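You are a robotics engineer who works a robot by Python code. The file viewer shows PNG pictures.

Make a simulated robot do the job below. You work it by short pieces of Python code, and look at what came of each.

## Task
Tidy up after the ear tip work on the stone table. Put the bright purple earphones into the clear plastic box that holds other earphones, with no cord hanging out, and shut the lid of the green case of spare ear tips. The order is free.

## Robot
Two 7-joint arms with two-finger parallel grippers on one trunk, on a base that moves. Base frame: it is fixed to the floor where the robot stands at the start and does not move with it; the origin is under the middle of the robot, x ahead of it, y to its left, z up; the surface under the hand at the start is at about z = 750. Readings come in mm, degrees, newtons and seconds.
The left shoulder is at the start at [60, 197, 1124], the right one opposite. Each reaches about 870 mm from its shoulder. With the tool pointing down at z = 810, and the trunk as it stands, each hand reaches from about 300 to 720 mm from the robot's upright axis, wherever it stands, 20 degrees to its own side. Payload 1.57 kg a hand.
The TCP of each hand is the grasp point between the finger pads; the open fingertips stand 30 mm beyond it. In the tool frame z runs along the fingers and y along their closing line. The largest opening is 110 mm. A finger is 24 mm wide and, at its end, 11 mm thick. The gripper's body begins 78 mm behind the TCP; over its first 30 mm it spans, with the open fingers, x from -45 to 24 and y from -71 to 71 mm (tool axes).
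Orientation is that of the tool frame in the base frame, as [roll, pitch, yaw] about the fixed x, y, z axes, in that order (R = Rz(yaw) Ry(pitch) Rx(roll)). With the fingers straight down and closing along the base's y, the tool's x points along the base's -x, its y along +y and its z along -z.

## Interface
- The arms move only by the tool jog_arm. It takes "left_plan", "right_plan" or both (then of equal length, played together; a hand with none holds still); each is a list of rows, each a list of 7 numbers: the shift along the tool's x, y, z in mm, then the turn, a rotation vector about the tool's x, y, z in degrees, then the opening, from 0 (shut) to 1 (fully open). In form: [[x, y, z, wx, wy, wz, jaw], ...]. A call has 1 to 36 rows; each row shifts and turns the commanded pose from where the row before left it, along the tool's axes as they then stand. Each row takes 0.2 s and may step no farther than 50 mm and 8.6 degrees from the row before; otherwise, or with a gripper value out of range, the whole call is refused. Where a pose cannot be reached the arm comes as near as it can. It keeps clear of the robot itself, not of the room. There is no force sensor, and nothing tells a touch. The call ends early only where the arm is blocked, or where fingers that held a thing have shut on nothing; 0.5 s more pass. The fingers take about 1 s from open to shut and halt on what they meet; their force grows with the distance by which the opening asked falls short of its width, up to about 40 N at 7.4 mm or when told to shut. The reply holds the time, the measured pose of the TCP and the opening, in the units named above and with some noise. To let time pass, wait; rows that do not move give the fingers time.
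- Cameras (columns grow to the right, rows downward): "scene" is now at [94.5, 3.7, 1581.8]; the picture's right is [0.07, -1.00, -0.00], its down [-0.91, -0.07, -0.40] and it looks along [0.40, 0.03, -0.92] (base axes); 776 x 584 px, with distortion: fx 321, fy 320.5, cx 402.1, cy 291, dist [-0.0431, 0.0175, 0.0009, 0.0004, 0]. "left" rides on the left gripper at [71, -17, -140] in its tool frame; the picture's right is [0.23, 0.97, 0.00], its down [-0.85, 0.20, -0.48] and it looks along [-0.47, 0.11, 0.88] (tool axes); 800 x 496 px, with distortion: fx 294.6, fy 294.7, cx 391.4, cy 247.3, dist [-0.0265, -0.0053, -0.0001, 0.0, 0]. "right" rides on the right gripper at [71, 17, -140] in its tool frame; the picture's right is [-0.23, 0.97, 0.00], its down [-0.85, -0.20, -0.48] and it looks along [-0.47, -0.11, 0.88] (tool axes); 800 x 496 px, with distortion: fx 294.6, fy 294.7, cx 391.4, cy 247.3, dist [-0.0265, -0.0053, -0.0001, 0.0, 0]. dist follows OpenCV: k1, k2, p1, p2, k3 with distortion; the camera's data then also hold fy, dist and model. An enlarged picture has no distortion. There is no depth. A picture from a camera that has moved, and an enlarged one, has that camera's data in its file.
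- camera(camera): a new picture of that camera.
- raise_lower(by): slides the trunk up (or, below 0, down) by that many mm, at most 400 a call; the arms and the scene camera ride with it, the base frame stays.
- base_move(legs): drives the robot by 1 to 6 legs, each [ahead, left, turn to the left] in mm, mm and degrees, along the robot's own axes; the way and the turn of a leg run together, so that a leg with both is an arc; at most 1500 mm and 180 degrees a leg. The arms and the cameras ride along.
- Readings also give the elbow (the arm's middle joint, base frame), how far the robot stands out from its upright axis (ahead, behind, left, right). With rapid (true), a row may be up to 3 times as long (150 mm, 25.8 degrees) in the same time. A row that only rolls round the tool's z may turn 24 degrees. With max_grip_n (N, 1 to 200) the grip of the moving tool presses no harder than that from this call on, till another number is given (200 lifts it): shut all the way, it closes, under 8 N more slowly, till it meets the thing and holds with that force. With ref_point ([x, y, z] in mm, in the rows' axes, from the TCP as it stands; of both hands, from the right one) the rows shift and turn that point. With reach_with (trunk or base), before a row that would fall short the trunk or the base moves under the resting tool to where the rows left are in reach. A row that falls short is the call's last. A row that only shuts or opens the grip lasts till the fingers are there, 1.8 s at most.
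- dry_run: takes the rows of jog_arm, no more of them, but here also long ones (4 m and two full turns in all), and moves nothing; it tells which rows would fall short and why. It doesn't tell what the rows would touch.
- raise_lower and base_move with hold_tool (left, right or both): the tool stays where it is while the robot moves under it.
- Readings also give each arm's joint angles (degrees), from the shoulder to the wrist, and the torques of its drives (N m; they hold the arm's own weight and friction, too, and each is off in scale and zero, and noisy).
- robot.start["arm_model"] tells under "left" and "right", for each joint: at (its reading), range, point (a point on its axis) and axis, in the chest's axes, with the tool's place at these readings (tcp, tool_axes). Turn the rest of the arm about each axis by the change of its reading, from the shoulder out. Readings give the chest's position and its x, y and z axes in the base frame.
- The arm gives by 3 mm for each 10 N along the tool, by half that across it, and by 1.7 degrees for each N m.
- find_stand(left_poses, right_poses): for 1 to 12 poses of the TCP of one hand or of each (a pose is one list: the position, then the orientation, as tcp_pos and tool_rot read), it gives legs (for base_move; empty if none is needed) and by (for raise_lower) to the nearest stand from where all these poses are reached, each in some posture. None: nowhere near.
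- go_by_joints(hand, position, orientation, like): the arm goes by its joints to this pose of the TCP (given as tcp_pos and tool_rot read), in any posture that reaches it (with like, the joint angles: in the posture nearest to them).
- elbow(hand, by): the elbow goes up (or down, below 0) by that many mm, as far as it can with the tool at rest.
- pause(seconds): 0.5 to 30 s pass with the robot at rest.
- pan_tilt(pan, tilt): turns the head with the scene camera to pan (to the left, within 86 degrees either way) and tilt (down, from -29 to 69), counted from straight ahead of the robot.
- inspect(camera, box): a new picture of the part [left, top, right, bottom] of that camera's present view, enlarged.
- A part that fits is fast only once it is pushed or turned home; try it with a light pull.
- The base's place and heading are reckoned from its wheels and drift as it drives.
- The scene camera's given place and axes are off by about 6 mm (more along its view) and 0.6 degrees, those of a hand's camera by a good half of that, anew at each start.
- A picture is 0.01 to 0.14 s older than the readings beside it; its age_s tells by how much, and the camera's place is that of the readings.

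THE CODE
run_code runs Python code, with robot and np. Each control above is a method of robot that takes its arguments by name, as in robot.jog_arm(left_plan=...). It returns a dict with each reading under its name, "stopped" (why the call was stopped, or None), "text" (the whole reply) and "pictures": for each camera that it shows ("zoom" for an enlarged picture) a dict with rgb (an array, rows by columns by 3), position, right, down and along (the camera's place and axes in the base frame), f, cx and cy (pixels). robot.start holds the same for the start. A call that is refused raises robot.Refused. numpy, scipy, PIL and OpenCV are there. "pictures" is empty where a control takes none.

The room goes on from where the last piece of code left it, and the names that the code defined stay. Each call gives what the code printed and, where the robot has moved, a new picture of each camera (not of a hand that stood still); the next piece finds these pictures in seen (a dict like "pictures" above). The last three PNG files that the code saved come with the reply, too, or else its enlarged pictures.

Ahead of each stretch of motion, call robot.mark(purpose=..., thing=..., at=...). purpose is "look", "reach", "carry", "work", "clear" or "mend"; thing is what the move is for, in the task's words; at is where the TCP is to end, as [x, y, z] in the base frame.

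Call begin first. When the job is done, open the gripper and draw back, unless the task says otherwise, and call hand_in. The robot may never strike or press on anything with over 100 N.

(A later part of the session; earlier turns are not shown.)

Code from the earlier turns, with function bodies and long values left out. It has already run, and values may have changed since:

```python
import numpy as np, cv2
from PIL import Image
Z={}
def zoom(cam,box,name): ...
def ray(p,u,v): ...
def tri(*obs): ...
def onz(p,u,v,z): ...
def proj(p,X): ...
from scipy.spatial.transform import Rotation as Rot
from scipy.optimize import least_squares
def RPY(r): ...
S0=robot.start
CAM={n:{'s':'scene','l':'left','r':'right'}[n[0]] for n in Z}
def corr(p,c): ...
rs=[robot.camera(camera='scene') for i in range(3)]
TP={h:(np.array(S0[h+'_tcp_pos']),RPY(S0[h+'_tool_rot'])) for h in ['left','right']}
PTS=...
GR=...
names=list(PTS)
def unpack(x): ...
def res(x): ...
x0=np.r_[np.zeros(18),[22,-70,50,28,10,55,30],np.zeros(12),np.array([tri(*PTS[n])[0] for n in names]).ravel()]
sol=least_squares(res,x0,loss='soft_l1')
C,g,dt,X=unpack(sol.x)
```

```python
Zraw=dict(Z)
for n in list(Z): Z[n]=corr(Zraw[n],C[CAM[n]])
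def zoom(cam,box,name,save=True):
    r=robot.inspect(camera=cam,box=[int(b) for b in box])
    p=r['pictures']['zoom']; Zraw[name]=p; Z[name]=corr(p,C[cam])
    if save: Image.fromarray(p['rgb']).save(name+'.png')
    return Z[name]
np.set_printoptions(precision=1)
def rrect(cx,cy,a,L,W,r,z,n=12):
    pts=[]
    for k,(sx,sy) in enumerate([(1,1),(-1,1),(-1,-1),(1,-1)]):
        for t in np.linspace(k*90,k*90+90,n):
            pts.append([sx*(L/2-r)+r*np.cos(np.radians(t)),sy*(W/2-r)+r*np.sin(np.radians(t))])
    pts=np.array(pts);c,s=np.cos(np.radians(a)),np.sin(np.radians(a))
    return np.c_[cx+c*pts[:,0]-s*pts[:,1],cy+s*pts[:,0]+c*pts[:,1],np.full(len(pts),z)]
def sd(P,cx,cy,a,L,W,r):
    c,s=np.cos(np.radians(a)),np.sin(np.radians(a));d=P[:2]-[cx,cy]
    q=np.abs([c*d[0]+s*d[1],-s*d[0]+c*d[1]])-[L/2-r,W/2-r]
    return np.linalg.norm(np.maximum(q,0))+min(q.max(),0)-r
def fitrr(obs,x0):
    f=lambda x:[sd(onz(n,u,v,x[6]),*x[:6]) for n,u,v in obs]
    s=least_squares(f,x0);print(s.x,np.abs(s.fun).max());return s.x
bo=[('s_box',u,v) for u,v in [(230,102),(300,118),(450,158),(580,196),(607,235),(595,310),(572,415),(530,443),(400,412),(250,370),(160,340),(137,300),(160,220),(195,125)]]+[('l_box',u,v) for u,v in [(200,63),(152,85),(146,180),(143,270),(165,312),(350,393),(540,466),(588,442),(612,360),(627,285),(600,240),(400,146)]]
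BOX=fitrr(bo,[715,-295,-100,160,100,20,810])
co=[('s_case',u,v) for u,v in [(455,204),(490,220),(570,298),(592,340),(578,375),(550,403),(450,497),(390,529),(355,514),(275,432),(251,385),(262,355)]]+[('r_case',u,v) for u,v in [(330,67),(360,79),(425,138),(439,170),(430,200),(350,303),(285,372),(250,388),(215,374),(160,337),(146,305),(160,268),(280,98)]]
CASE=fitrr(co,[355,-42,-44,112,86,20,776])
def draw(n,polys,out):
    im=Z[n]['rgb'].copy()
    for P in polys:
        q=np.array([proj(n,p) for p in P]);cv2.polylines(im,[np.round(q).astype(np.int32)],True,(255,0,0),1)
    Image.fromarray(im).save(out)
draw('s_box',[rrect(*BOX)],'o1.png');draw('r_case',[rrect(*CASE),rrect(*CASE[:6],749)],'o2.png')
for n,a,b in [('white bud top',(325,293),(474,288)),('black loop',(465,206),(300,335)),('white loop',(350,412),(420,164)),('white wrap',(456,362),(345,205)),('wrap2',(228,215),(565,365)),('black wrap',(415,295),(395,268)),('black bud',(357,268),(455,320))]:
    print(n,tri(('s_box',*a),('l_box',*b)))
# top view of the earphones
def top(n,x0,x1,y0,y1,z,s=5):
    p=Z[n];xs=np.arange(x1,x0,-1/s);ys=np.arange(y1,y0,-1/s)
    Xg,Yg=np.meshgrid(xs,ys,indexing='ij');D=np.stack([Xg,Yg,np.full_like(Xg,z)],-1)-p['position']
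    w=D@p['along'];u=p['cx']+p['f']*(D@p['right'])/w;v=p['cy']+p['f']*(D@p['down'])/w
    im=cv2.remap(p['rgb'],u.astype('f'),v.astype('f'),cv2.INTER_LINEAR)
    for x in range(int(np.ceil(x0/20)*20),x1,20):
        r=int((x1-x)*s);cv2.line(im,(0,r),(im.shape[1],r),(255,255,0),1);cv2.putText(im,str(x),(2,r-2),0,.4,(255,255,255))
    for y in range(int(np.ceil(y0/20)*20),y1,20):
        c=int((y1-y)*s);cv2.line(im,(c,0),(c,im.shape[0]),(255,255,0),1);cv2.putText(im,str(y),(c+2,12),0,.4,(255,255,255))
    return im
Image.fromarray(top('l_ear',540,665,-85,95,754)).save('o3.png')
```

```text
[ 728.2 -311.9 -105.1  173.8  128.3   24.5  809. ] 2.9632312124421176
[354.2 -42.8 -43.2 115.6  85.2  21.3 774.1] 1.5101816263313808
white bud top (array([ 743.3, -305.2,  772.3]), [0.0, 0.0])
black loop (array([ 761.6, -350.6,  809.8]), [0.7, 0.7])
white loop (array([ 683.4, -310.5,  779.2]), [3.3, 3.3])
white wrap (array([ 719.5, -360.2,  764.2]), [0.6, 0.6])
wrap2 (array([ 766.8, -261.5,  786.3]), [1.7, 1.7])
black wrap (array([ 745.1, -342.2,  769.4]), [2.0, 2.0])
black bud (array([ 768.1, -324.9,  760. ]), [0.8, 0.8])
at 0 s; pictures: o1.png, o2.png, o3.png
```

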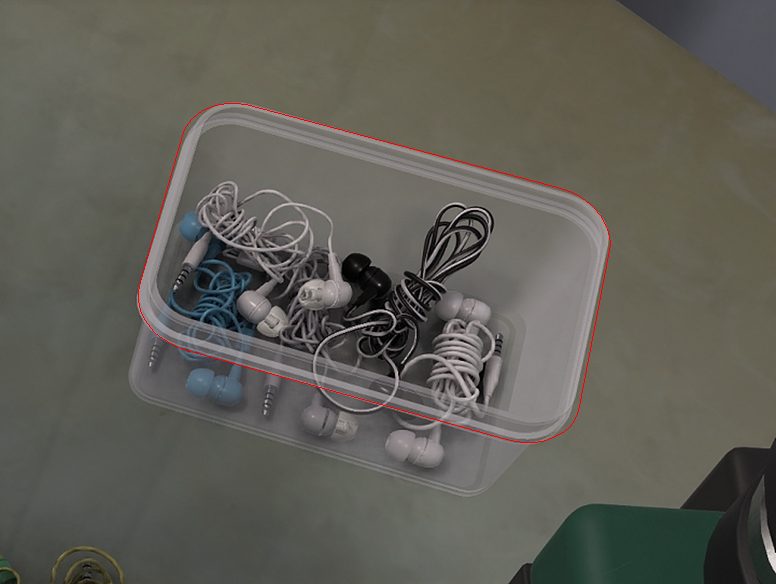

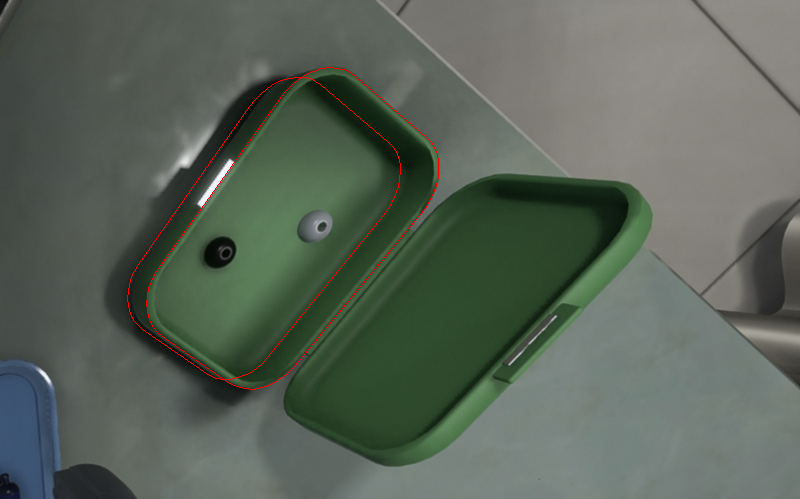

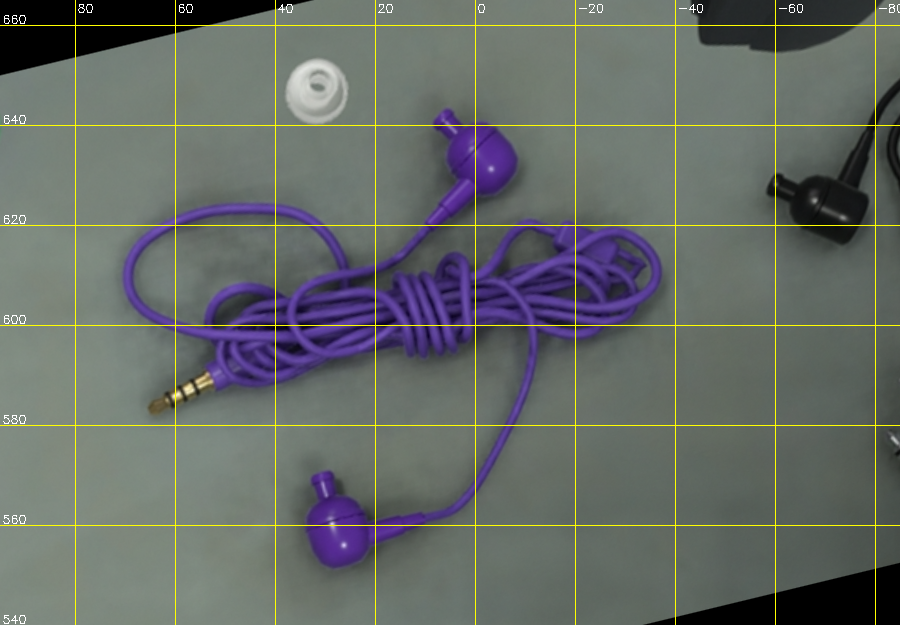

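```python
ang=np.radians(-43.4);A=np.array([np.cos(ang),np.sin(ang),0]);U=np.array([np.sin(ang),-np.cos(ang),0]);UP=np.array([0,0,1.])
H=np.array([383.4,-11.7,775.5]);print(A,U)
def lidpt(th,r,t,a=0):
    th=np.radians(th);return H+a*A+U*(r*np.cos(th)-t*np.sin(th))+UP*(r*np.sin(th)+t*np.cos(th))
def lidpoly(th,t,ins=0):
    q=rrect(0,43.5,0,115.6-2*ins,85.2-2*ins,21-ins,0)
    return np.array([lidpt(th,p[1],t,p[0]) for p in q])
for n,o in [('s_case','o1.png'),('r_case','o2.png'),('l_case','o3.png')]:
    draw(n,[lidpoly(101,0),lidpoly(101,15),lidpoly(101,20,5)],o)
```

```text
[ 0.7 -0.7  0. ] [-0.7 -0.7  0. ]
at 0 s; pictures: o1.png, o2.png, o3.png
```

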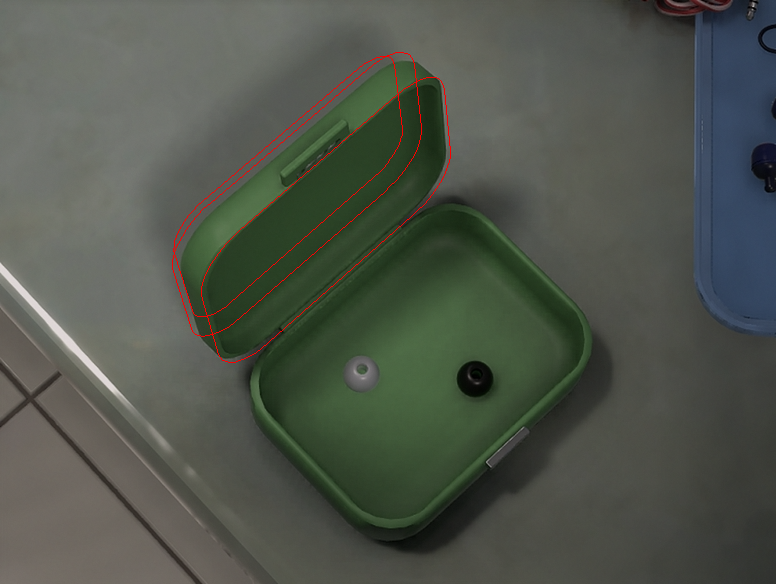

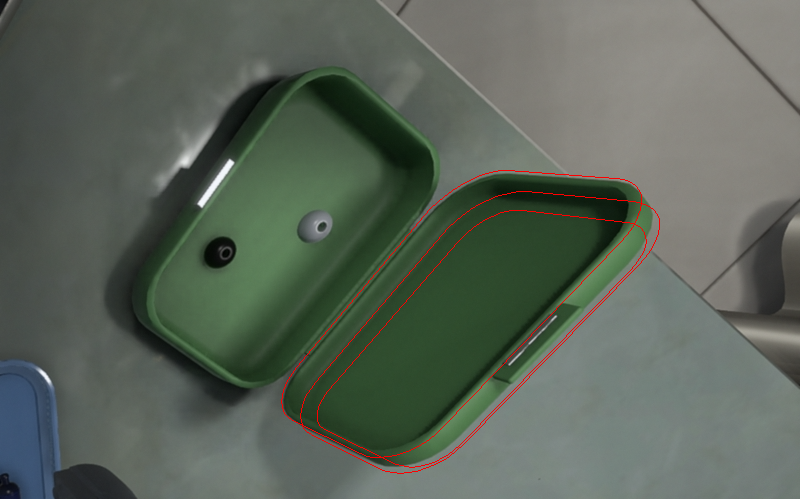

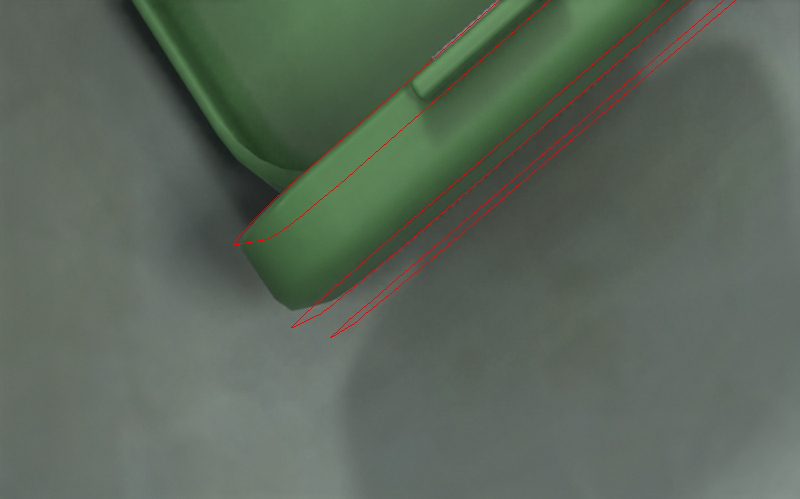

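```python
from scipy.interpolate import PchipInterpolator, CubicSpline
ST={h:[np.array(S0[h+'_tcp_pos'],float),RPY(S0[h+'_tool_rot']),1.0] for h in['left','right']}
R0=np.diag([-1.,1,-1])
def Rdown(yaw,tilt=0,tdir=0):
    R=Rot.from_euler('z',yaw,degrees=True).as_matrix()@R0
    ax=np.array([np.sin(np.radians(tdir)),-np.cos(np.radians(tdir)),0])
    return Rot.from_rotvec(ax*np.radians(tilt)).as_matrix()@R
def rows_of(start,poses):
    p,R=start[0],start[1];out=[]
    for q,Q,j in poses:
        out.append([*(R.T@(q-p)),*np.degrees(Rot.from_matrix(R.T@Q).as_rotvec()),float(np.clip(j,0,1))]);p,R=q,Q
    return [[float(v) for v in r] for r in out]
def ease(n,a=0.3,b=0.35):
    t=(np.arange(n)+.5)/n;v=np.minimum(1,np.minimum(t/a if a else 1,(1-t)/b if b else 1));v=np.sin(v*np.pi/2)
    return np.cumsum(v)/v.sum()
def path(start,wps,n,a=.3,b=.35):
    W=[start]+wps;P=np.array([w[0] for w in W],float)
    rv=np.array([Rot.from_matrix(w[1]@start[1].T).as_rotvec() for w in W]);J=np.array([w[2] for w in W])
    d=np.r_[0,np.cumsum(np.maximum(np.maximum(np.linalg.norm(np.diff(P,axis=0),axis=1),np.degrees(np.linalg.norm(np.diff(rv,axis=0),axis=1))*4.5),1e-3))];d/=d[-1]
    f=PchipInterpolator(d,np.c_[P,rv,J]);o=[]
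    for s in ease(n,a,b):
        v=f(min(s,1));o.append((v[:3],Rot.from_rotvec(v[3:6]).as_matrix()@start[1],v[6]))
    return o
def report(r):
    print('stopped',r['stopped'],'t',r.get('time_s'))
    for h in['left','right']:
        print(h,r[h+'_tcp_pos'],r[h+'_tool_rot'],'gap',r[h+'_finger_gap'],'cmd',ST[h][0],'\n  q',r[h+'_joint angles'],'\n  tau',r[h+'_joint torques'],'elbow',r[h+'_elbow'])
    print('chest',r['chest position'],'base',r['robot x, y, heading'])
def go(left=None,right=None,**kw):
    global last
    a={}
    for h,ps in(('left',left),('right',right)):
        if ps is not None:a[h+'_plan']=rows_of(ST[h],ps)
    r=robot.jog_arm(**a,**kw);last=r
    for h,ps in(('left',left),('right',right)):
        if ps is not None:
            ST[h]=[np.array(ps[-1][0]),ps[-1][1],ps[-1][2]]
            if r['stopped']: ST[h][:2]=[np.array(r[h+'_tcp_pos'],float),RPY(r[h+'_tool_rot'])]
    report(r);return r
def chk(h,ps,start=None):
    rw=np.array(rows_of(start or ST[h],ps));print(h,len(rw),'max step',np.linalg.norm(rw[:,:3],axis=1).max().round(1),np.linalg.norm(rw[:,3:6],axis=1).max().round(1))
def dry(h,ps):
    print(robot.dry_run(**{h+'_plan':rows_of(ST[h],ps)})['text'])
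RL=Rdown(46.6);print(RL[:,0],U)
def ltcp(e): return e-12*U+30*UP
pre=ltcp(H-44*U+62*UP);print(pre)
dry('left',[(pre+[10,10,60],RL,.25),(pre,RL,.25)]+[(ltcp(lidpt(t,66,15.5)),RL,.25) for t in(90,60,30,0)]+[(np.array([400,260,980.]),Rdown(20),.25)])
RG=Rdown(-80)
for tilt,z in[(0,830),(10,830),(15,830),(20,830),(20,920),(28,920)]:
    print(tilt,z);dry('right',[(np.array([590,-10,850.]),RG,.35),(np.array([601,18,782.]),RG,.35),(np.array([601,18,880.]),RG,.35),(np.array([720,-308,z*1.]),Rdown(-105,tilt,-15),.35)])
```

```text
[-0.7 -0.7  0. ] [-0.7 -0.7  0. ]
[421.9  29.  867.5]
every row is in reach
0 830
right hand would fall short: row 3, 4 (row 3: the arm would meet the other arm; short by 61.0 mm and 0.0 degrees; no clear posture reaches the last pose from here; it does with the base 100.0 mm ahead and 0.0 to the left; it does with the tool turned by [-8.0, -29.0, 0.0] degrees about the base axes; with reach_with the robot looks for a place from which the rows are in reach)
10 830
right hand would fall short: row 3, 4 (row 3: the arm would meet the other arm; short by 61.0 mm and 0.0 degrees; no clear posture reaches the last pose from here; it does with the base 100.0 mm ahead and 0.0 to the left; it does with the tool turned by [-4.0, -14.0, 0.0] degrees about the base axes; with reach_with the robot looks for a place from which the rows are in reach)
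15 830
right hand would fall short: row 3 (row 3: the arm would meet the other arm; short by 61.0 mm and 0.0 degrees; another posture of the arm reaches the last pose; with reach_with the robot looks for a place from which the rows are in reach)
20 830
right hand would fall short: row 3 (row 3: the arm would meet the other arm; short by 61.0 mm and 0.0 degrees; another posture of the arm reaches the last pose; with reach_with the robot looks for a place from which the rows are in reach)
20 920
right hand would fall short: row 3 (row 3: the arm would meet the other arm; short by 61.0 mm and 0.0 degrees; another posture of the arm reaches the last pose; with reach_with the robot looks for a place from which the rows are in reach)
28 920
right hand would fall short: row 3 (row 3: the arm would meet the other arm; short by 61.0 mm and 0.0 degrees; another posture of the arm reaches the last pose; with reach_with the robot looks for a place from which the rows are in reach)
at 0 s; pictures: scene
```

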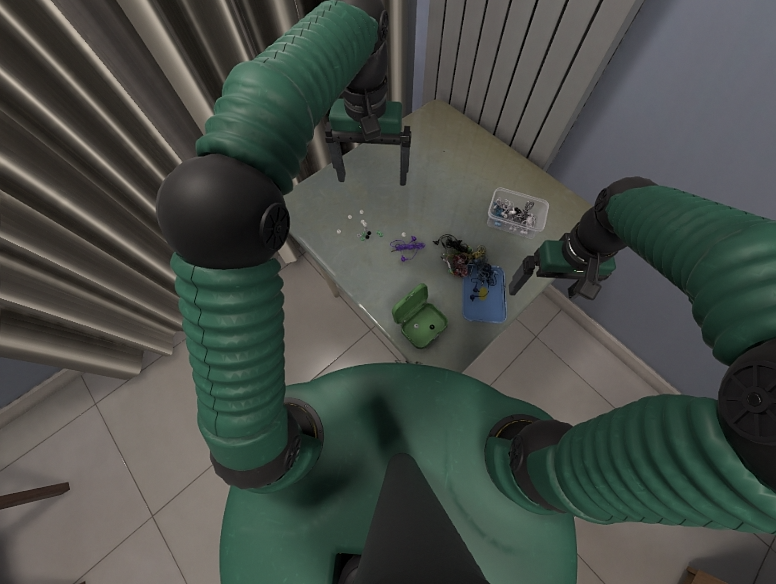

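```python
ps=path(ST['left'],[(pre+[14,12,70],RL,.2),(pre,RL,.2)],13)
chk('left',ps)
robot.mark(purpose='reach',thing='lid of the green case of spare ear tips',at=pre.round(1).tolist())
r=go(left=ps)
```

```text
left 13 max step 30.3 8.6
stopped None t 3.8
left [421.8, 29.8, 868.2] [-179.9, -0.1, -133.6] gap 23.4 cmd [421.9  29.  867.5] 
  q [-27.4, 34.9, -3.1, 114.0, 3.8, 31.0, 68.1] 
  tau [-0.4, -14.99, -0.75, -5.11, -0.01, 0.19, 0.1] elbow [244.4, 101.9, 1358.5]
right [365.6, -261.5, 1029.8] [179.9, -0.1, 180.0] gap 110.2 cmd [ 365.9 -262.3 1030.4] 
  q [11.3, 1.5, -0.7, 125.7, 0.1, 52.8, -12.1] 
  tau [0.4, -6.33, 0.38, -3.88, -0.05, 0.1, -0.08] elbow [99.4, -205.2, 1433.0]
chest [2.2, -1.3, 1121.5] base [-1.9, 1.3, -0.2]
at 4 s; pictures: scene, left
```

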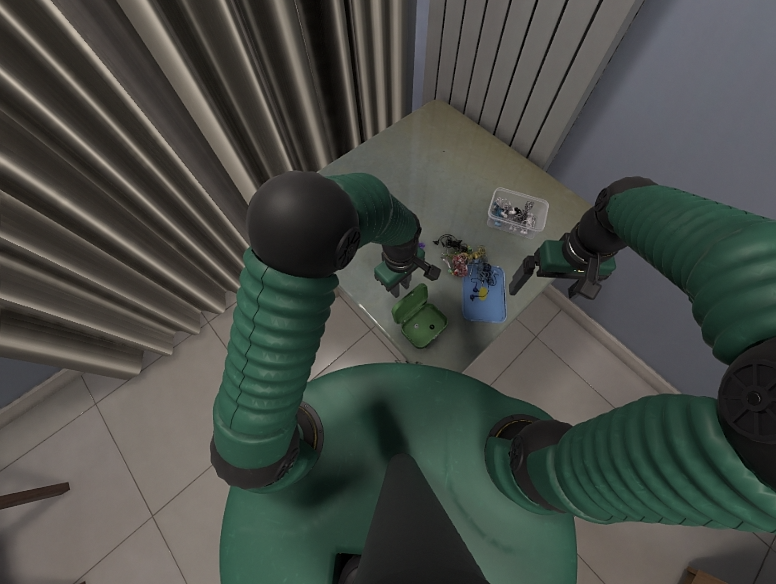

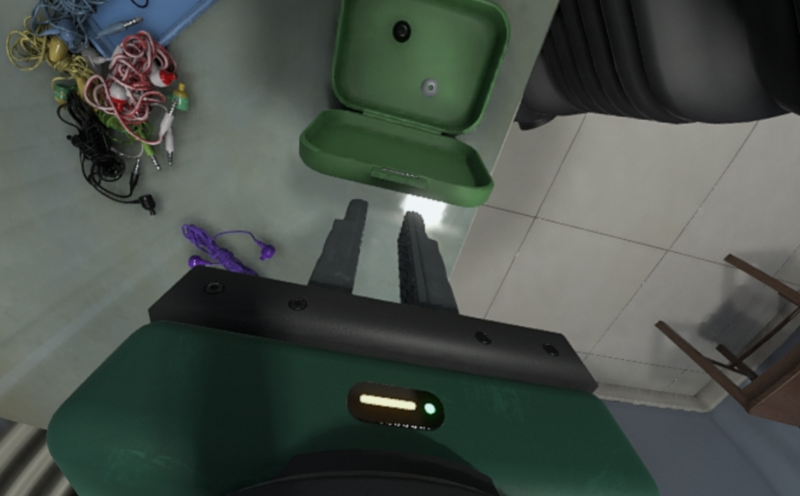

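```python
zoom('left',[270,0,540,230],'l_case2',False)
draw('l_case2',[lidpoly(101,0),lidpoly(101,15.5,5),rrect(*CASE)],'o1.png')
zoom('left',[160,205,300,290],'l_ear2')
print(proj('l_ear2',X[names.index('budN')]),proj('l_ear2',X[names.index('budF')]))
```

```text
[616.8 274.1] [200.1 330.1]
at 4 s; pictures: o1.png, l_ear2.png
```

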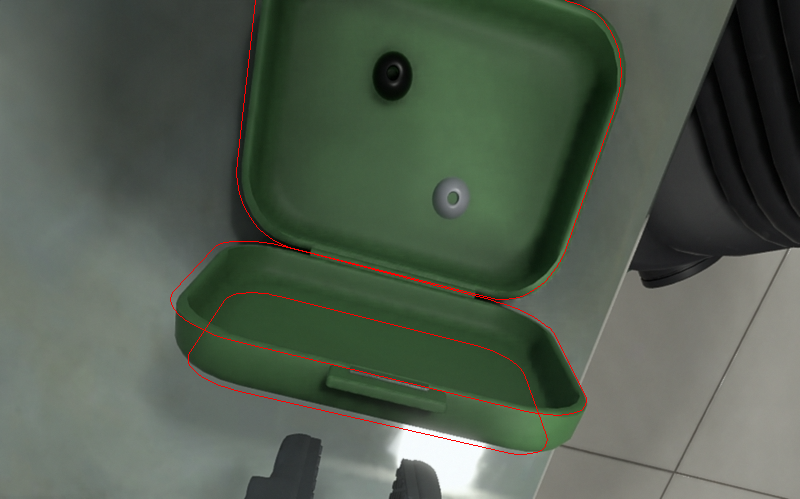

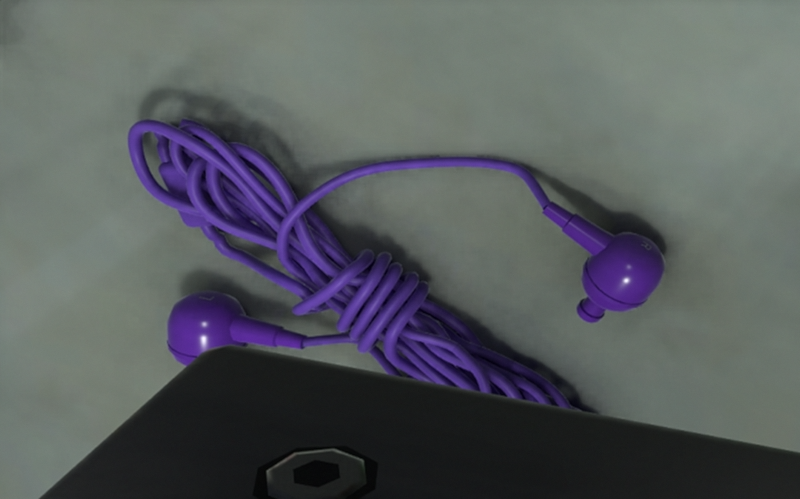

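```python
wps=[(ltcp(lidpt(t,66,15.5)),RL,.2) for t in(101,92,82,72)]
ps=path(ST['left'],wps,7);chk('left',ps)
robot.mark(purpose='work',thing='lid of the green case of spare ear tips',at=ltcp(lidpt(0,70,15)).round(1).tolist())
r=go(left=ps)
zoom('right',[495,25,705,195],'r_case3',False)
draw('r_case3',[lidpoly(72,0),rrect(*CASE)],'o1.png')
```

```text
left 7 max step 9.4 0.0
stopped None t 5.8
left [386.8, -6.3, 872.9] [-179.9, -0.1, -133.6] gap 23.4 cmd [387.8  -7.1 873.1] 
  q [-28.4, 32.3, 4.0, 117.4, -4.1, 30.2, 81.8] 
  tau [-0.35, -14.31, -0.08, -5.1, 0.04, 0.2, 0.11] elbow [231.6, 101.5, 1366.2]
right [365.6, -261.7, 1029.8] [179.9, -0.1, 180.0] gap 110.2 cmd [ 365.9 -262.3 1030.4] 
  q [11.3, 1.5, -0.7, 125.7, 0.1, 52.9, -12.0] 
  tau [0.08, -6.02, 0.44, -3.8, -0.04, 0.06, -0.04] elbow [99.4, -205.2, 1433.0]
chest [1.8, -1.8, 1122.3] base [-1.9, 1.3, -0.2]
at 6 s; pictures: scene, left, o1.png
```

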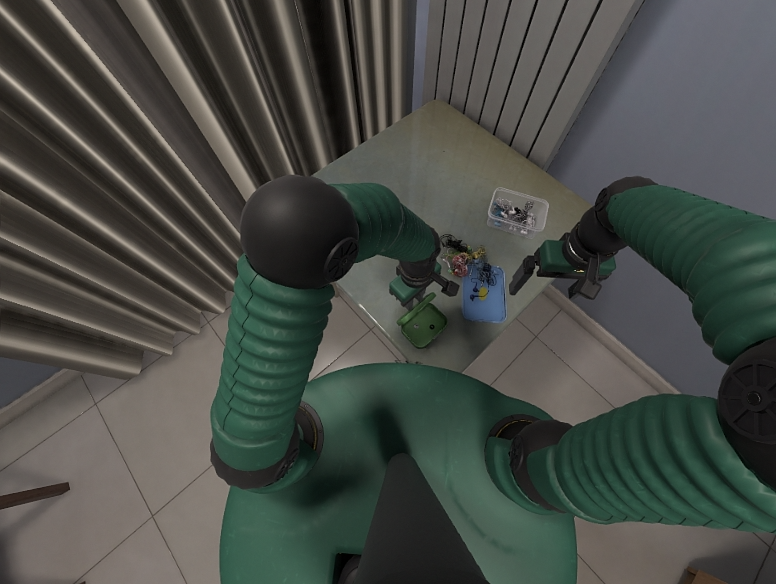

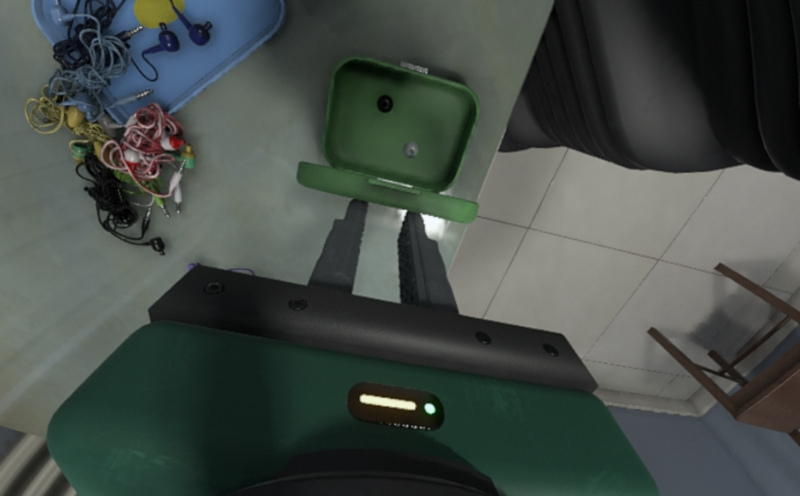

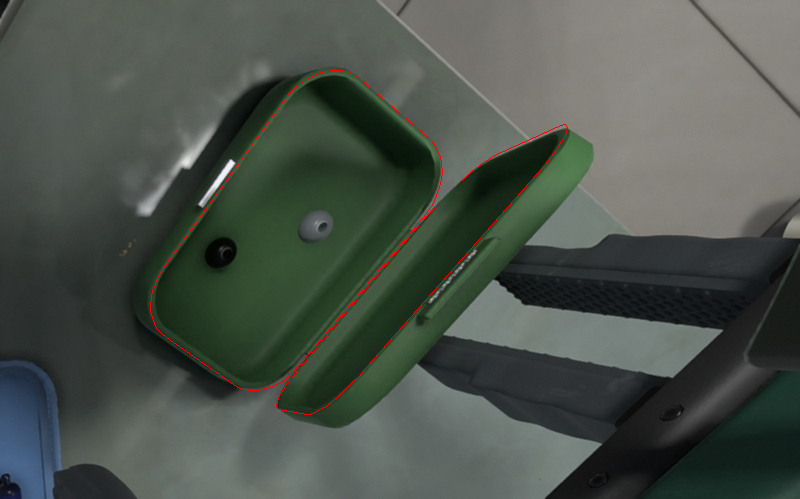

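```python
wps=[(ltcp(lidpt(t,rr,tt)),RL,.2) for t,rr,tt in[(60,66,15.5),(45,67,15.5),(30,68,15.5),(15,69,15.5),(5,70,15),(0,70,13)]]
ps=path(ST['left'],wps,11,a=.2,b=.5);chk('left',ps)
robot.mark(purpose='work',thing='lid of the green case of spare ear tips',at=wps[-1][0].round(1).tolist())
r=go(left=ps)
zoom('right',[495,25,645,165],'r_case4')
zoom('scene',[385,295,465,355],'s_case4')
zoom('left',[270,120,500,290],'l_case4')
```

```text
left 11 max step 11.1 0.0
stopped None t 8.9
left [341.8, -54.3, 819.6] [-179.9, -0.1, -133.6] gap 23.4 cmd [343.5 -53.8 818.5] 
  q [-26.0, 41.8, 18.0, 118.0, -29.8, 24.3, 113.6] 
  tau [-0.09, -13.66, 0.8, -4.28, -0.14, 0.11, 0.13] elbow [263.5, 85.9, 1333.6]
right [365.6, -261.6, 1029.9] [179.9, -0.1, 180.0] gap 110.2 cmd [ 365.9 -262.3 1030.4] 
  q [11.3, 1.5, -0.7, 125.8, 0.1, 52.8, -12.0] 
  tau [0.23, -5.74, 0.48, -3.58, -0.06, 0.01, -0.05] elbow [101.3, -204.8, 1435.1]
chest [1.7, -1.1, 1122.9] base [-1.9, 1.3, -0.2]
at 9 s; pictures: scene, left, r_case4.png, s_case4.png, l_case4.png
```

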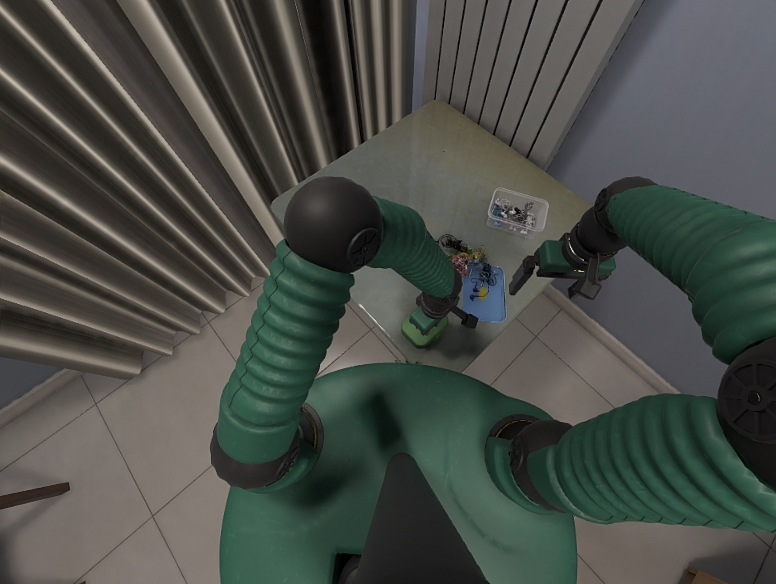

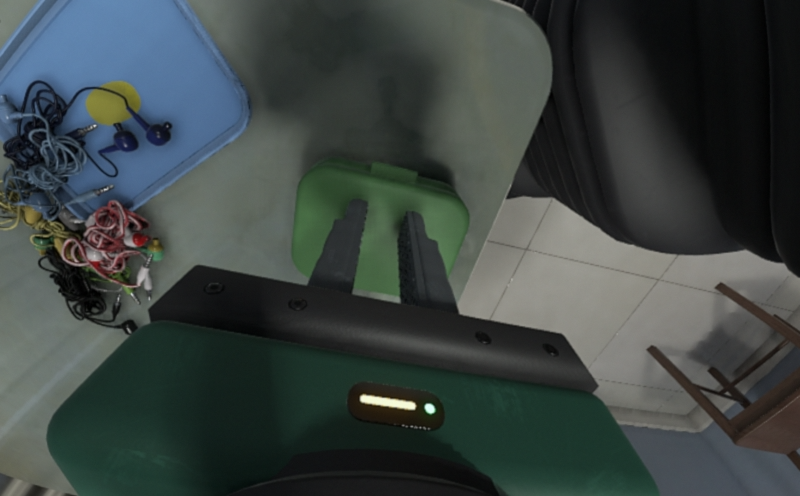

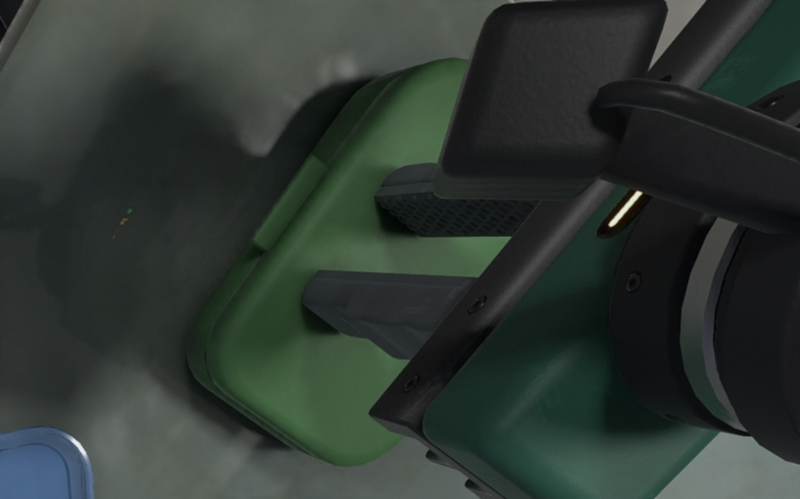

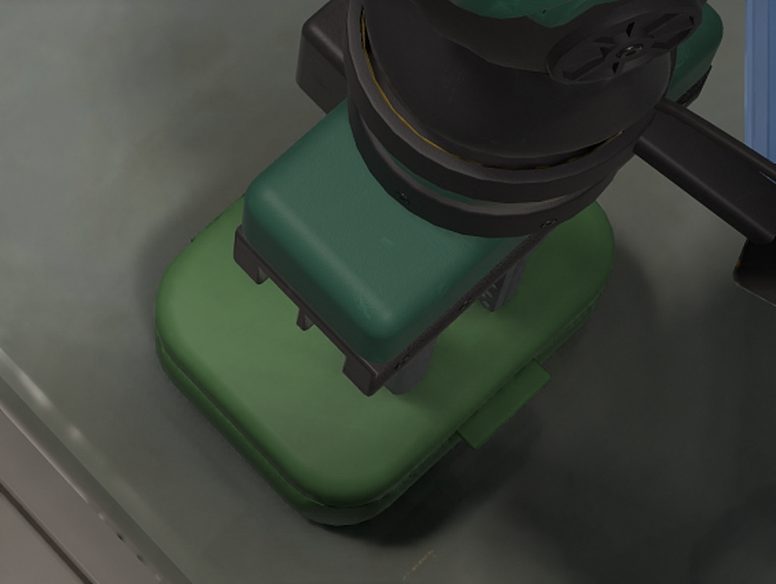

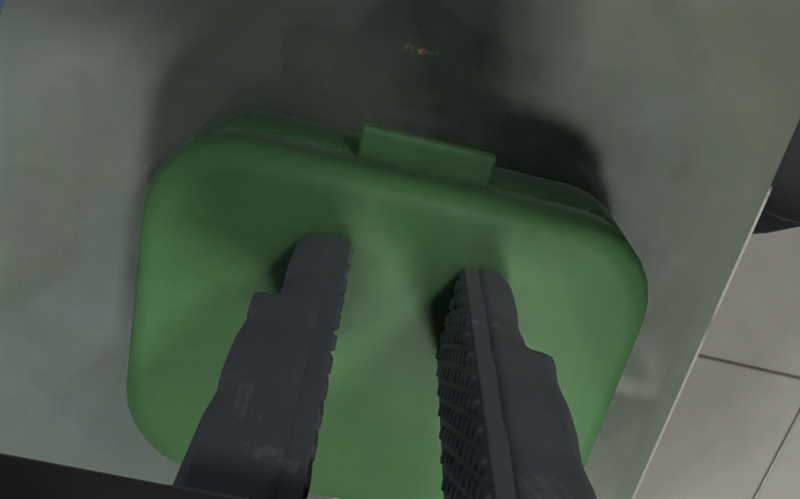

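```python
zoom('scene',[398,318,448,352],'s_seam0')
p=ST['left'][0]
robot.mark(purpose='work',thing='lid of the green case of spare ear tips',at=(p-[0,0,2.5]).round(1).tolist())
r=go(left=[(p-[0,0,1.5],RL,.2),(p-[0,0,2.5],RL,.2)])
zoom('scene',[398,318,448,352],'s_seam1')
```

```text
stopped None t 9.4
left [341.8, -54.3, 819.5] [-179.9, -0.1, -133.6] gap 23.4 cmd [343.5 -53.8 816. ] 
  q [-26.1, 41.8, 17.9, 118.0, -29.8, 24.2, 113.7] 
  tau [-0.88, -11.38, 0.6, -3.59, -0.01, 0.06, 0.14] elbow [263.5, 85.9, 1333.6]
right [365.4, -261.6, 1029.9] [179.9, -0.1, 180.0] gap 110.2 cmd [ 365.9 -262.3 1030.4] 
  q [11.3, 1.5, -0.7, 125.8, 0.1, 52.7, -12.0] 
  tau [0.49, -5.97, 0.43, -3.99, -0.03, 0.02, -0.12] elbow [101.3, -204.8, 1435.1]
chest [1.5, -1.1, 1122.9] base [-1.9, 1.3, -0.2]
at 9 s; pictures: scene, s_seam0.png, s_seam1.png
```

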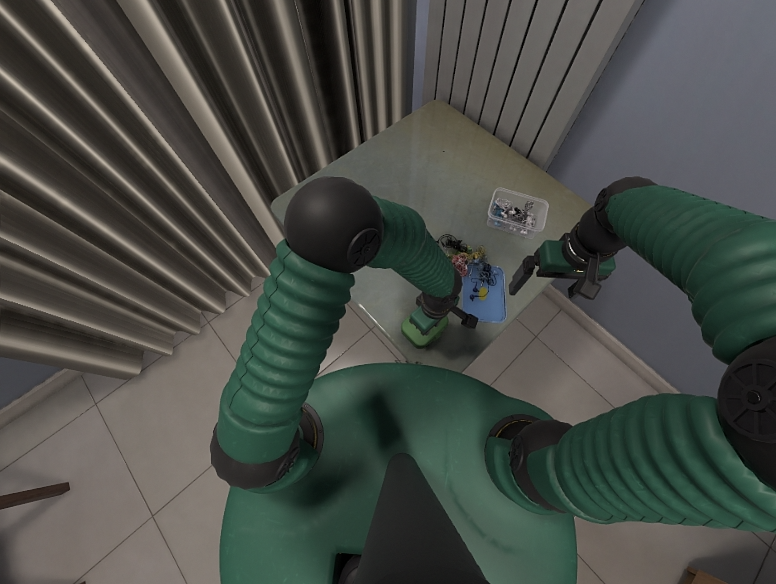

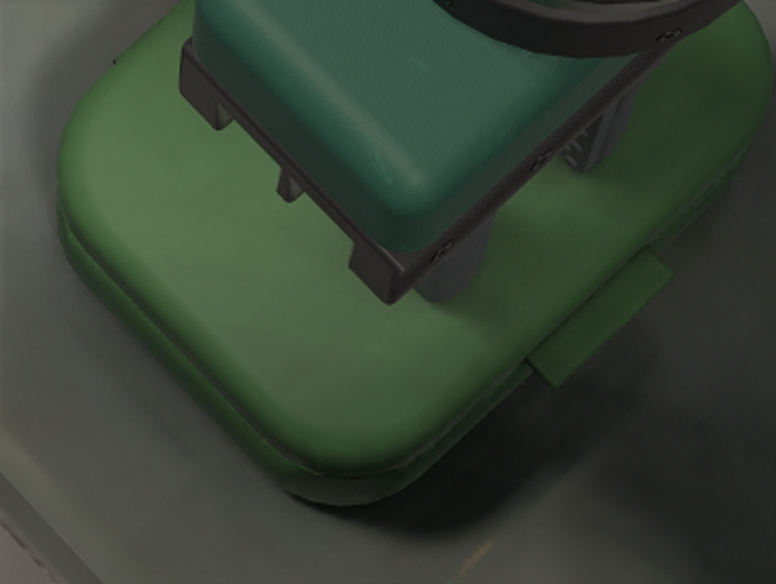

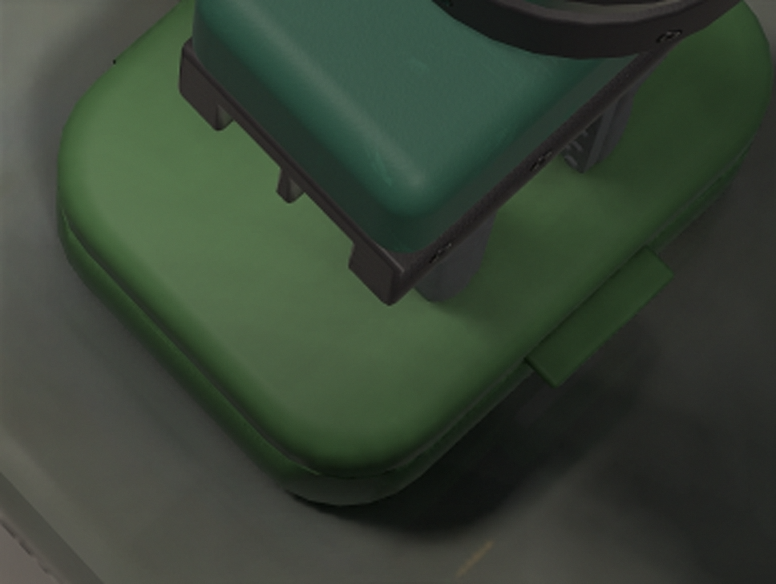

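```python
sc=corr(seen['scene'],C['scene'])
print('curtain hem',onz(sc,170,355,20),onz(sc,262,275,20),'table corners',onz(sc,272,205,749),onz(sc,436,100,749),onz(sc,590,207,749))
print('wall foot',onz(sc,553,292,0),onz(sc,670,405,0))
p=ST['left'][0]
end=np.array([400,250,990.])
ps=path(ST['left'],[(p+[0,0,25],RL,.2),(p+[10,45,95],Rdown(42),.4),(end,Rdown(10),1)],15);chk('left',ps)
robot.mark(purpose='clear',thing='lid of the green case of spare ear tips',at=end.tolist())
r=go(left=ps)
zoom('scene',[390,295,460,355],'s_case5')
for tilt,z in[(10,830),(14,830),(18,830),(18,900),(22,920)]:
    print(tilt,z);dry('right',[(np.array([590,-10,850.]),RG,.35),(np.array([601,18,782.]),RG,.35),(np.array([601,18,880.]),RG,.35),(np.array([715,-308,z*1.]),Rdown(-105,tilt,-15),.35)])
```

```text
curtain hem [ 351.2 1161.6   20. ] [819.5 807.7  20. ] table corners [734.2 466.9 749. ] [1293.   -55.8  749. ] [ 806.3 -577.6  749. ]
wall foot [ 839.2 -788.4    0. ] [  279.4 -1289.7     0. ]
left 15 max step 35.4 4.3
stopped None t 13.1
left [398.4, 251.9, 990.3] [179.8, -0.1, -169.6] gap 109.0 cmd [400. 250. 990.] 
  q [37.1, 12.2, 30.7, 122.8, -8.7, 47.0, 9.4] 
  tau [-0.54, -10.03, 0.39, -6.25, -0.06, 0.18, 0.14] elbow [146.8, 240.0, 1419.9]
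right [365.6, -261.4, 1030.2] [179.9, -0.1, 180.0] gap 110.2 cmd [ 365.9 -262.3 1030.4] 
  q [11.3, 1.5, -0.7, 125.6, 0.1, 52.9, -12.0] 
  tau [0.35, -6.2, 0.4, -3.81, -0.06, 0.05, -0.06] elbow [100.4, -205.9, 1433.3]
chest [1.8, 0.5, 1122.1] base [-1.9, 1.3, -0.2]
10 830
every row is in reach
14 830
every row is in reach
18 830
every row is in reach
18 900
every row is in reach
22 920
every row is in reach
at 13 s; pictures: scene, left, s_case5.png
```

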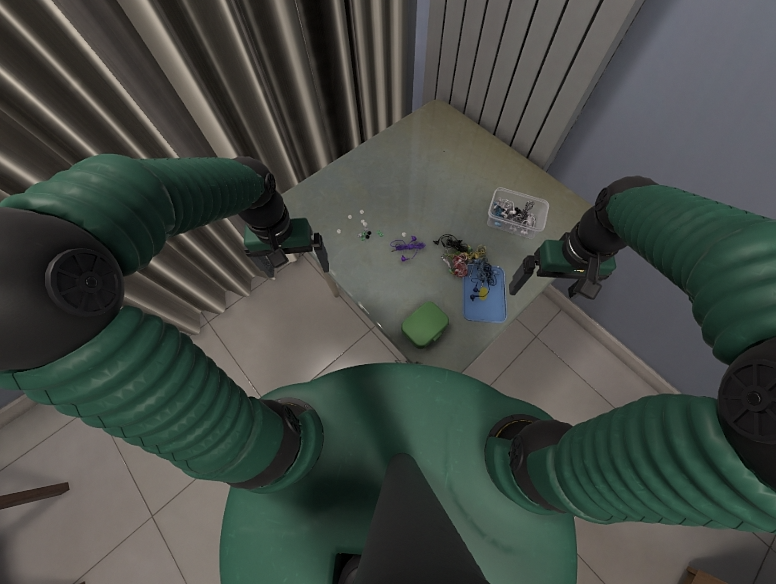

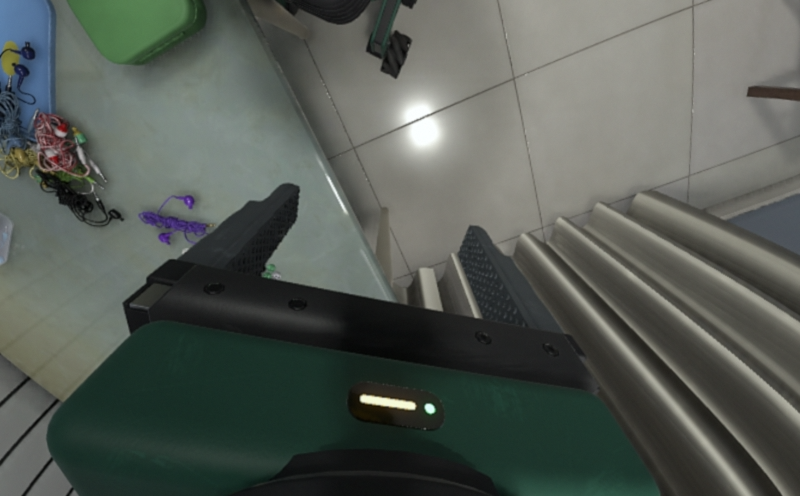

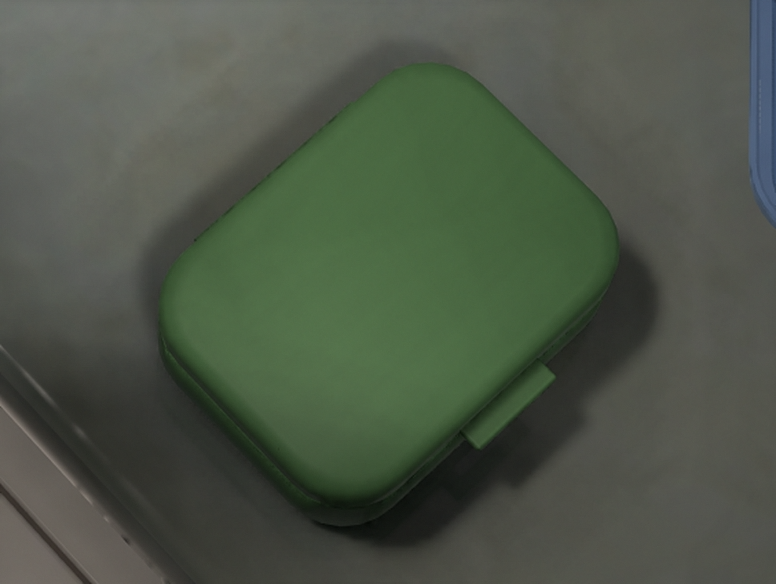

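```python
G=np.array([601,19,782.])
ps=path(ST['right'],[(G+[-22,-26,95],Rdown(-76),.34),(G+[0,0,40],RG,.32)],17);chk('right',ps)
robot.mark(purpose='reach',thing='bright purple earphones',at=G.tolist())
r=go(right=ps)
zoom('right',[310,130,510,290],'r_ear6')
zoom('left',[120,150,240,260],'l_ear6')
zoom('scene',[370,205,450,275],'s_ear6')
```

```text
right 17 max step 35.8 8.8
Traceback (most recent call last):
  File "code18", line 5, in <module>
    r=go(right=ps)
  File "code11", line 35, in go
    r=robot.jog_arm(**a,**kw);last=r
Refused: row 5 steps farther than a row can; nothing moved
at 13 s; pictures: scene
```

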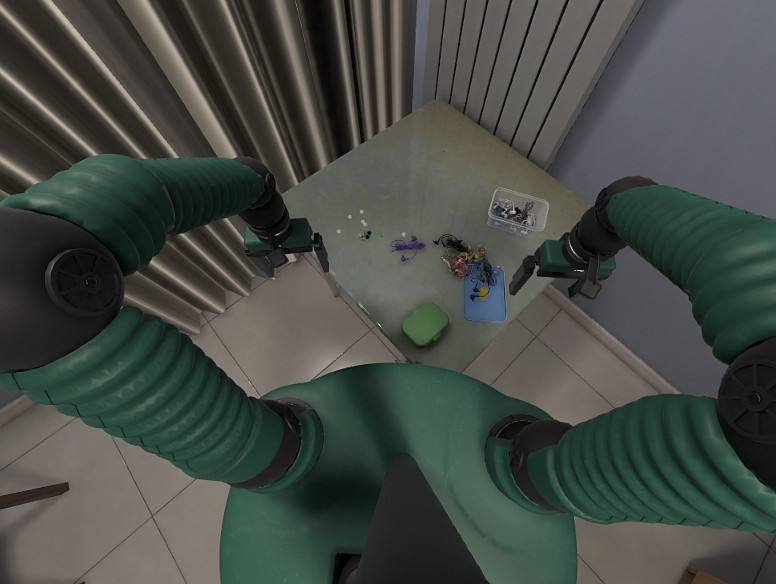

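```python
ps=path(ST['right'],[(G+[-22,-26,95],Rdown(-76),.34),(G+[0,0,40],RG,.32)],18);chk('right',ps)
robot.mark(purpose='reach',thing='bright purple earphones',at=G.tolist())
r=go(right=ps)
zoom('right',[310,130,510,290],'r_ear6')
zoom('left',[120,150,240,260],'l_ear6')
zoom('scene',[370,205,450,275],'s_ear6')
```

```text
right 18 max step 33.6 8.4
stopped None t 18.0
left [397.9, 251.8, 989.9] [179.9, -0.1, -169.6] gap 109.0 cmd [400. 250. 990.] 
  q [37.1, 11.9, 30.7, 123.2, -8.5, 46.9, 9.4] 
  tau [-0.3, -9.55, 0.35, -6.39, -0.06, 0.19, 0.11] elbow [145.4, 241.3, 1422.6]
right [600.1, 19.9, 824.4] [180.0, -0.1, 100.3] gap 36.8 cmd [601.  19. 822.] 
  q [-23.9, 67.8, -4.3, 55.5, 4.9, 56.6, 99.3] 
  tau [0.08, -15.84, -0.11, -4.05, -0.04, 0.11, 0.03] elbow [337.8, -79.2, 1207.7]
chest [2.3, 1.1, 1122.5] base [-1.9, 1.3, -0.2]
at 18 s; pictures: scene, right, r_ear6.png, l_ear6.png, s_ear6.png
```

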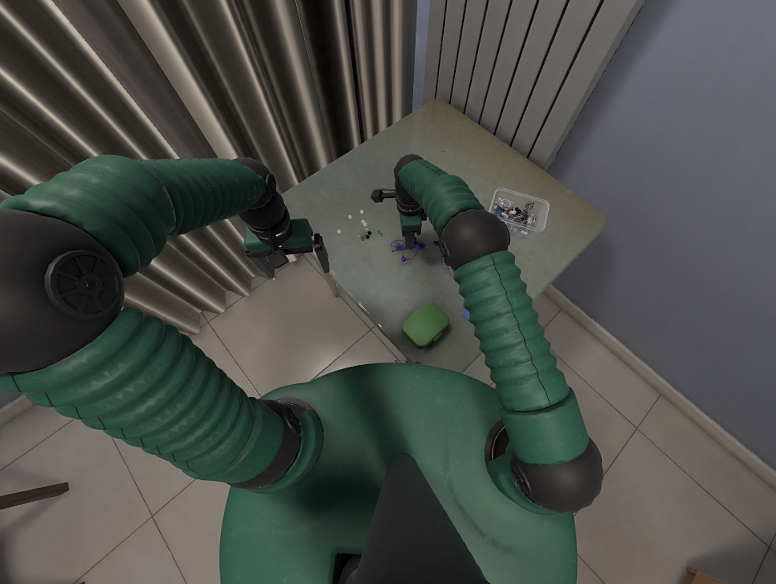

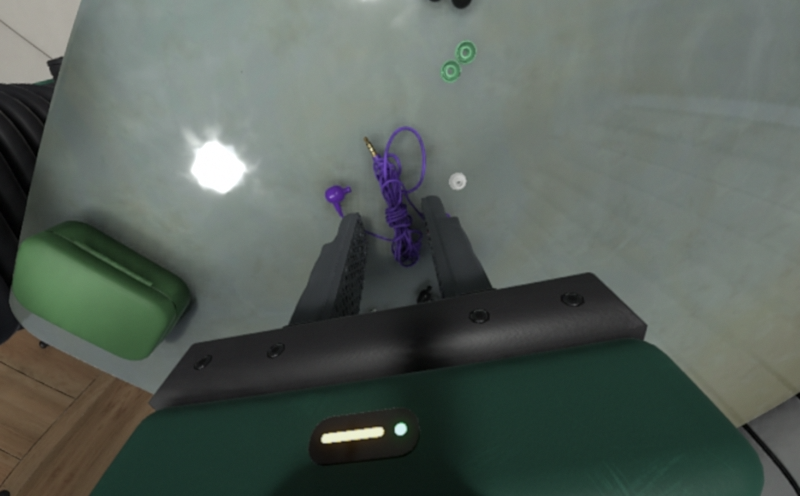

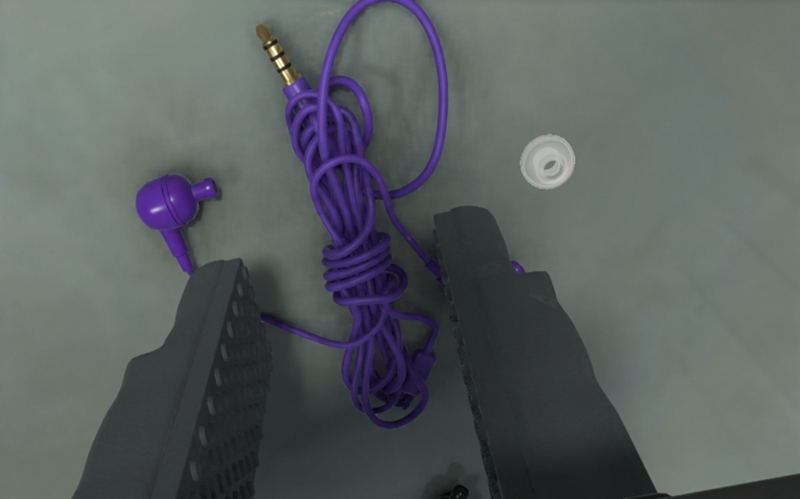

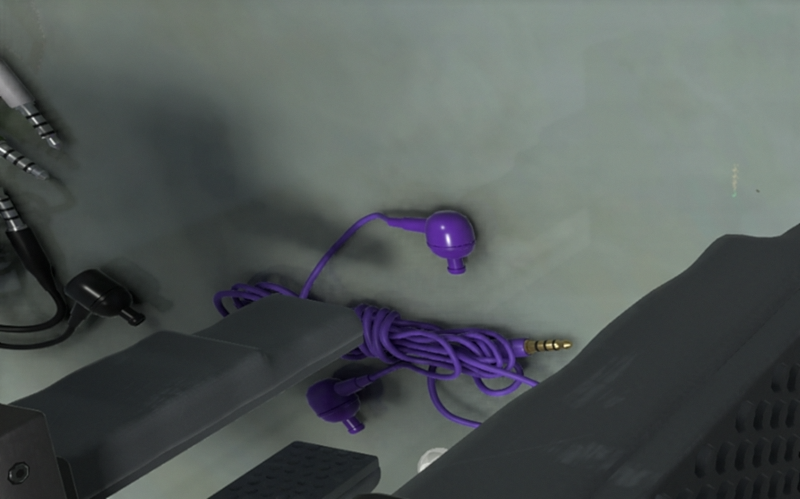

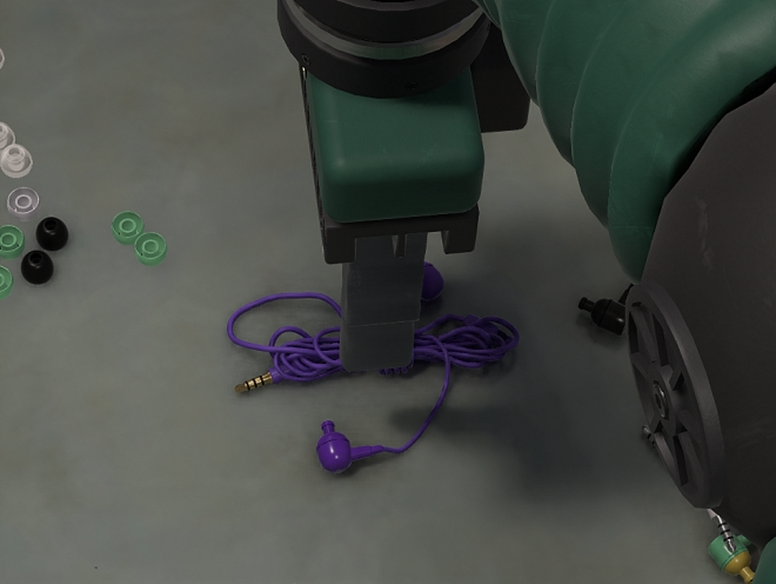

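```python
for n,uv in[('white',(548,162)),('jack',(261,26)),('budN',(166,202)),('wrap',(360,266))]:
    print(n,X[names.index(n)],tri(*PTS[n],('r_ear6',*uv)))
print('loop tip',tri(('l_ear',500,379),('r_ear6',444,95),('s_ear',280,247)))
print('stem start',tri(('l_ear',350,333),('r_ear6',429,262),('s_ear',390,264),('l_ear2',303,342)))
im=top('r_ear6',540,665,-60,90,754,6)
def foot(c,R,gap):
    return [np.array([c+R@np.array([x,s*y,30]) for x,y in[(12,gap/2),(12,gap/2+11),(-12,gap/2+11),(-12,gap/2)]]) for s in(1,-1)]
im2=top('l_ear',540,665,-60,90,754,6)
for I in(im,im2):
    for F in foot(np.array([600.1,19.9,782]),RG,36.8):
        cv2.polylines(I,[np.c_[(90-F[:,1])*6,(665-F[:,0])*6].astype(np.int32)],True,(255,0,0),2)
Image.fromarray(im).save('o1.png');Image.fromarray(im2).save('o2.png')
```

```text
white [647.2  31.7 752.8] (array([646.8,  31.7, 753.6]), [0.2, 0.2, 0.2])
jack [583.3  65.2 753. ] (array([583.2,  65. , 753. ]), [0.4, 0.4, 0.2, 0.2])
budN [557.9  27.8 756. ] (array([557.7,  27.8, 756.2]), [0.3, 0.2, 0.3, 0.1])
wrap [602.6   8.7 755.3] (array([602.3,   8.8, 755.6]), [0.2, 0.5, 0.3])
loop tip (array([622.9,  49.1, 754.9]), [4.7, 0.7, 4.2])
stem start (array([618.9,   9.8, 755.6]), [0.4, 0.5, 0.5, 0.8])
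at 18 s; pictures: o1.png, o2.png
```

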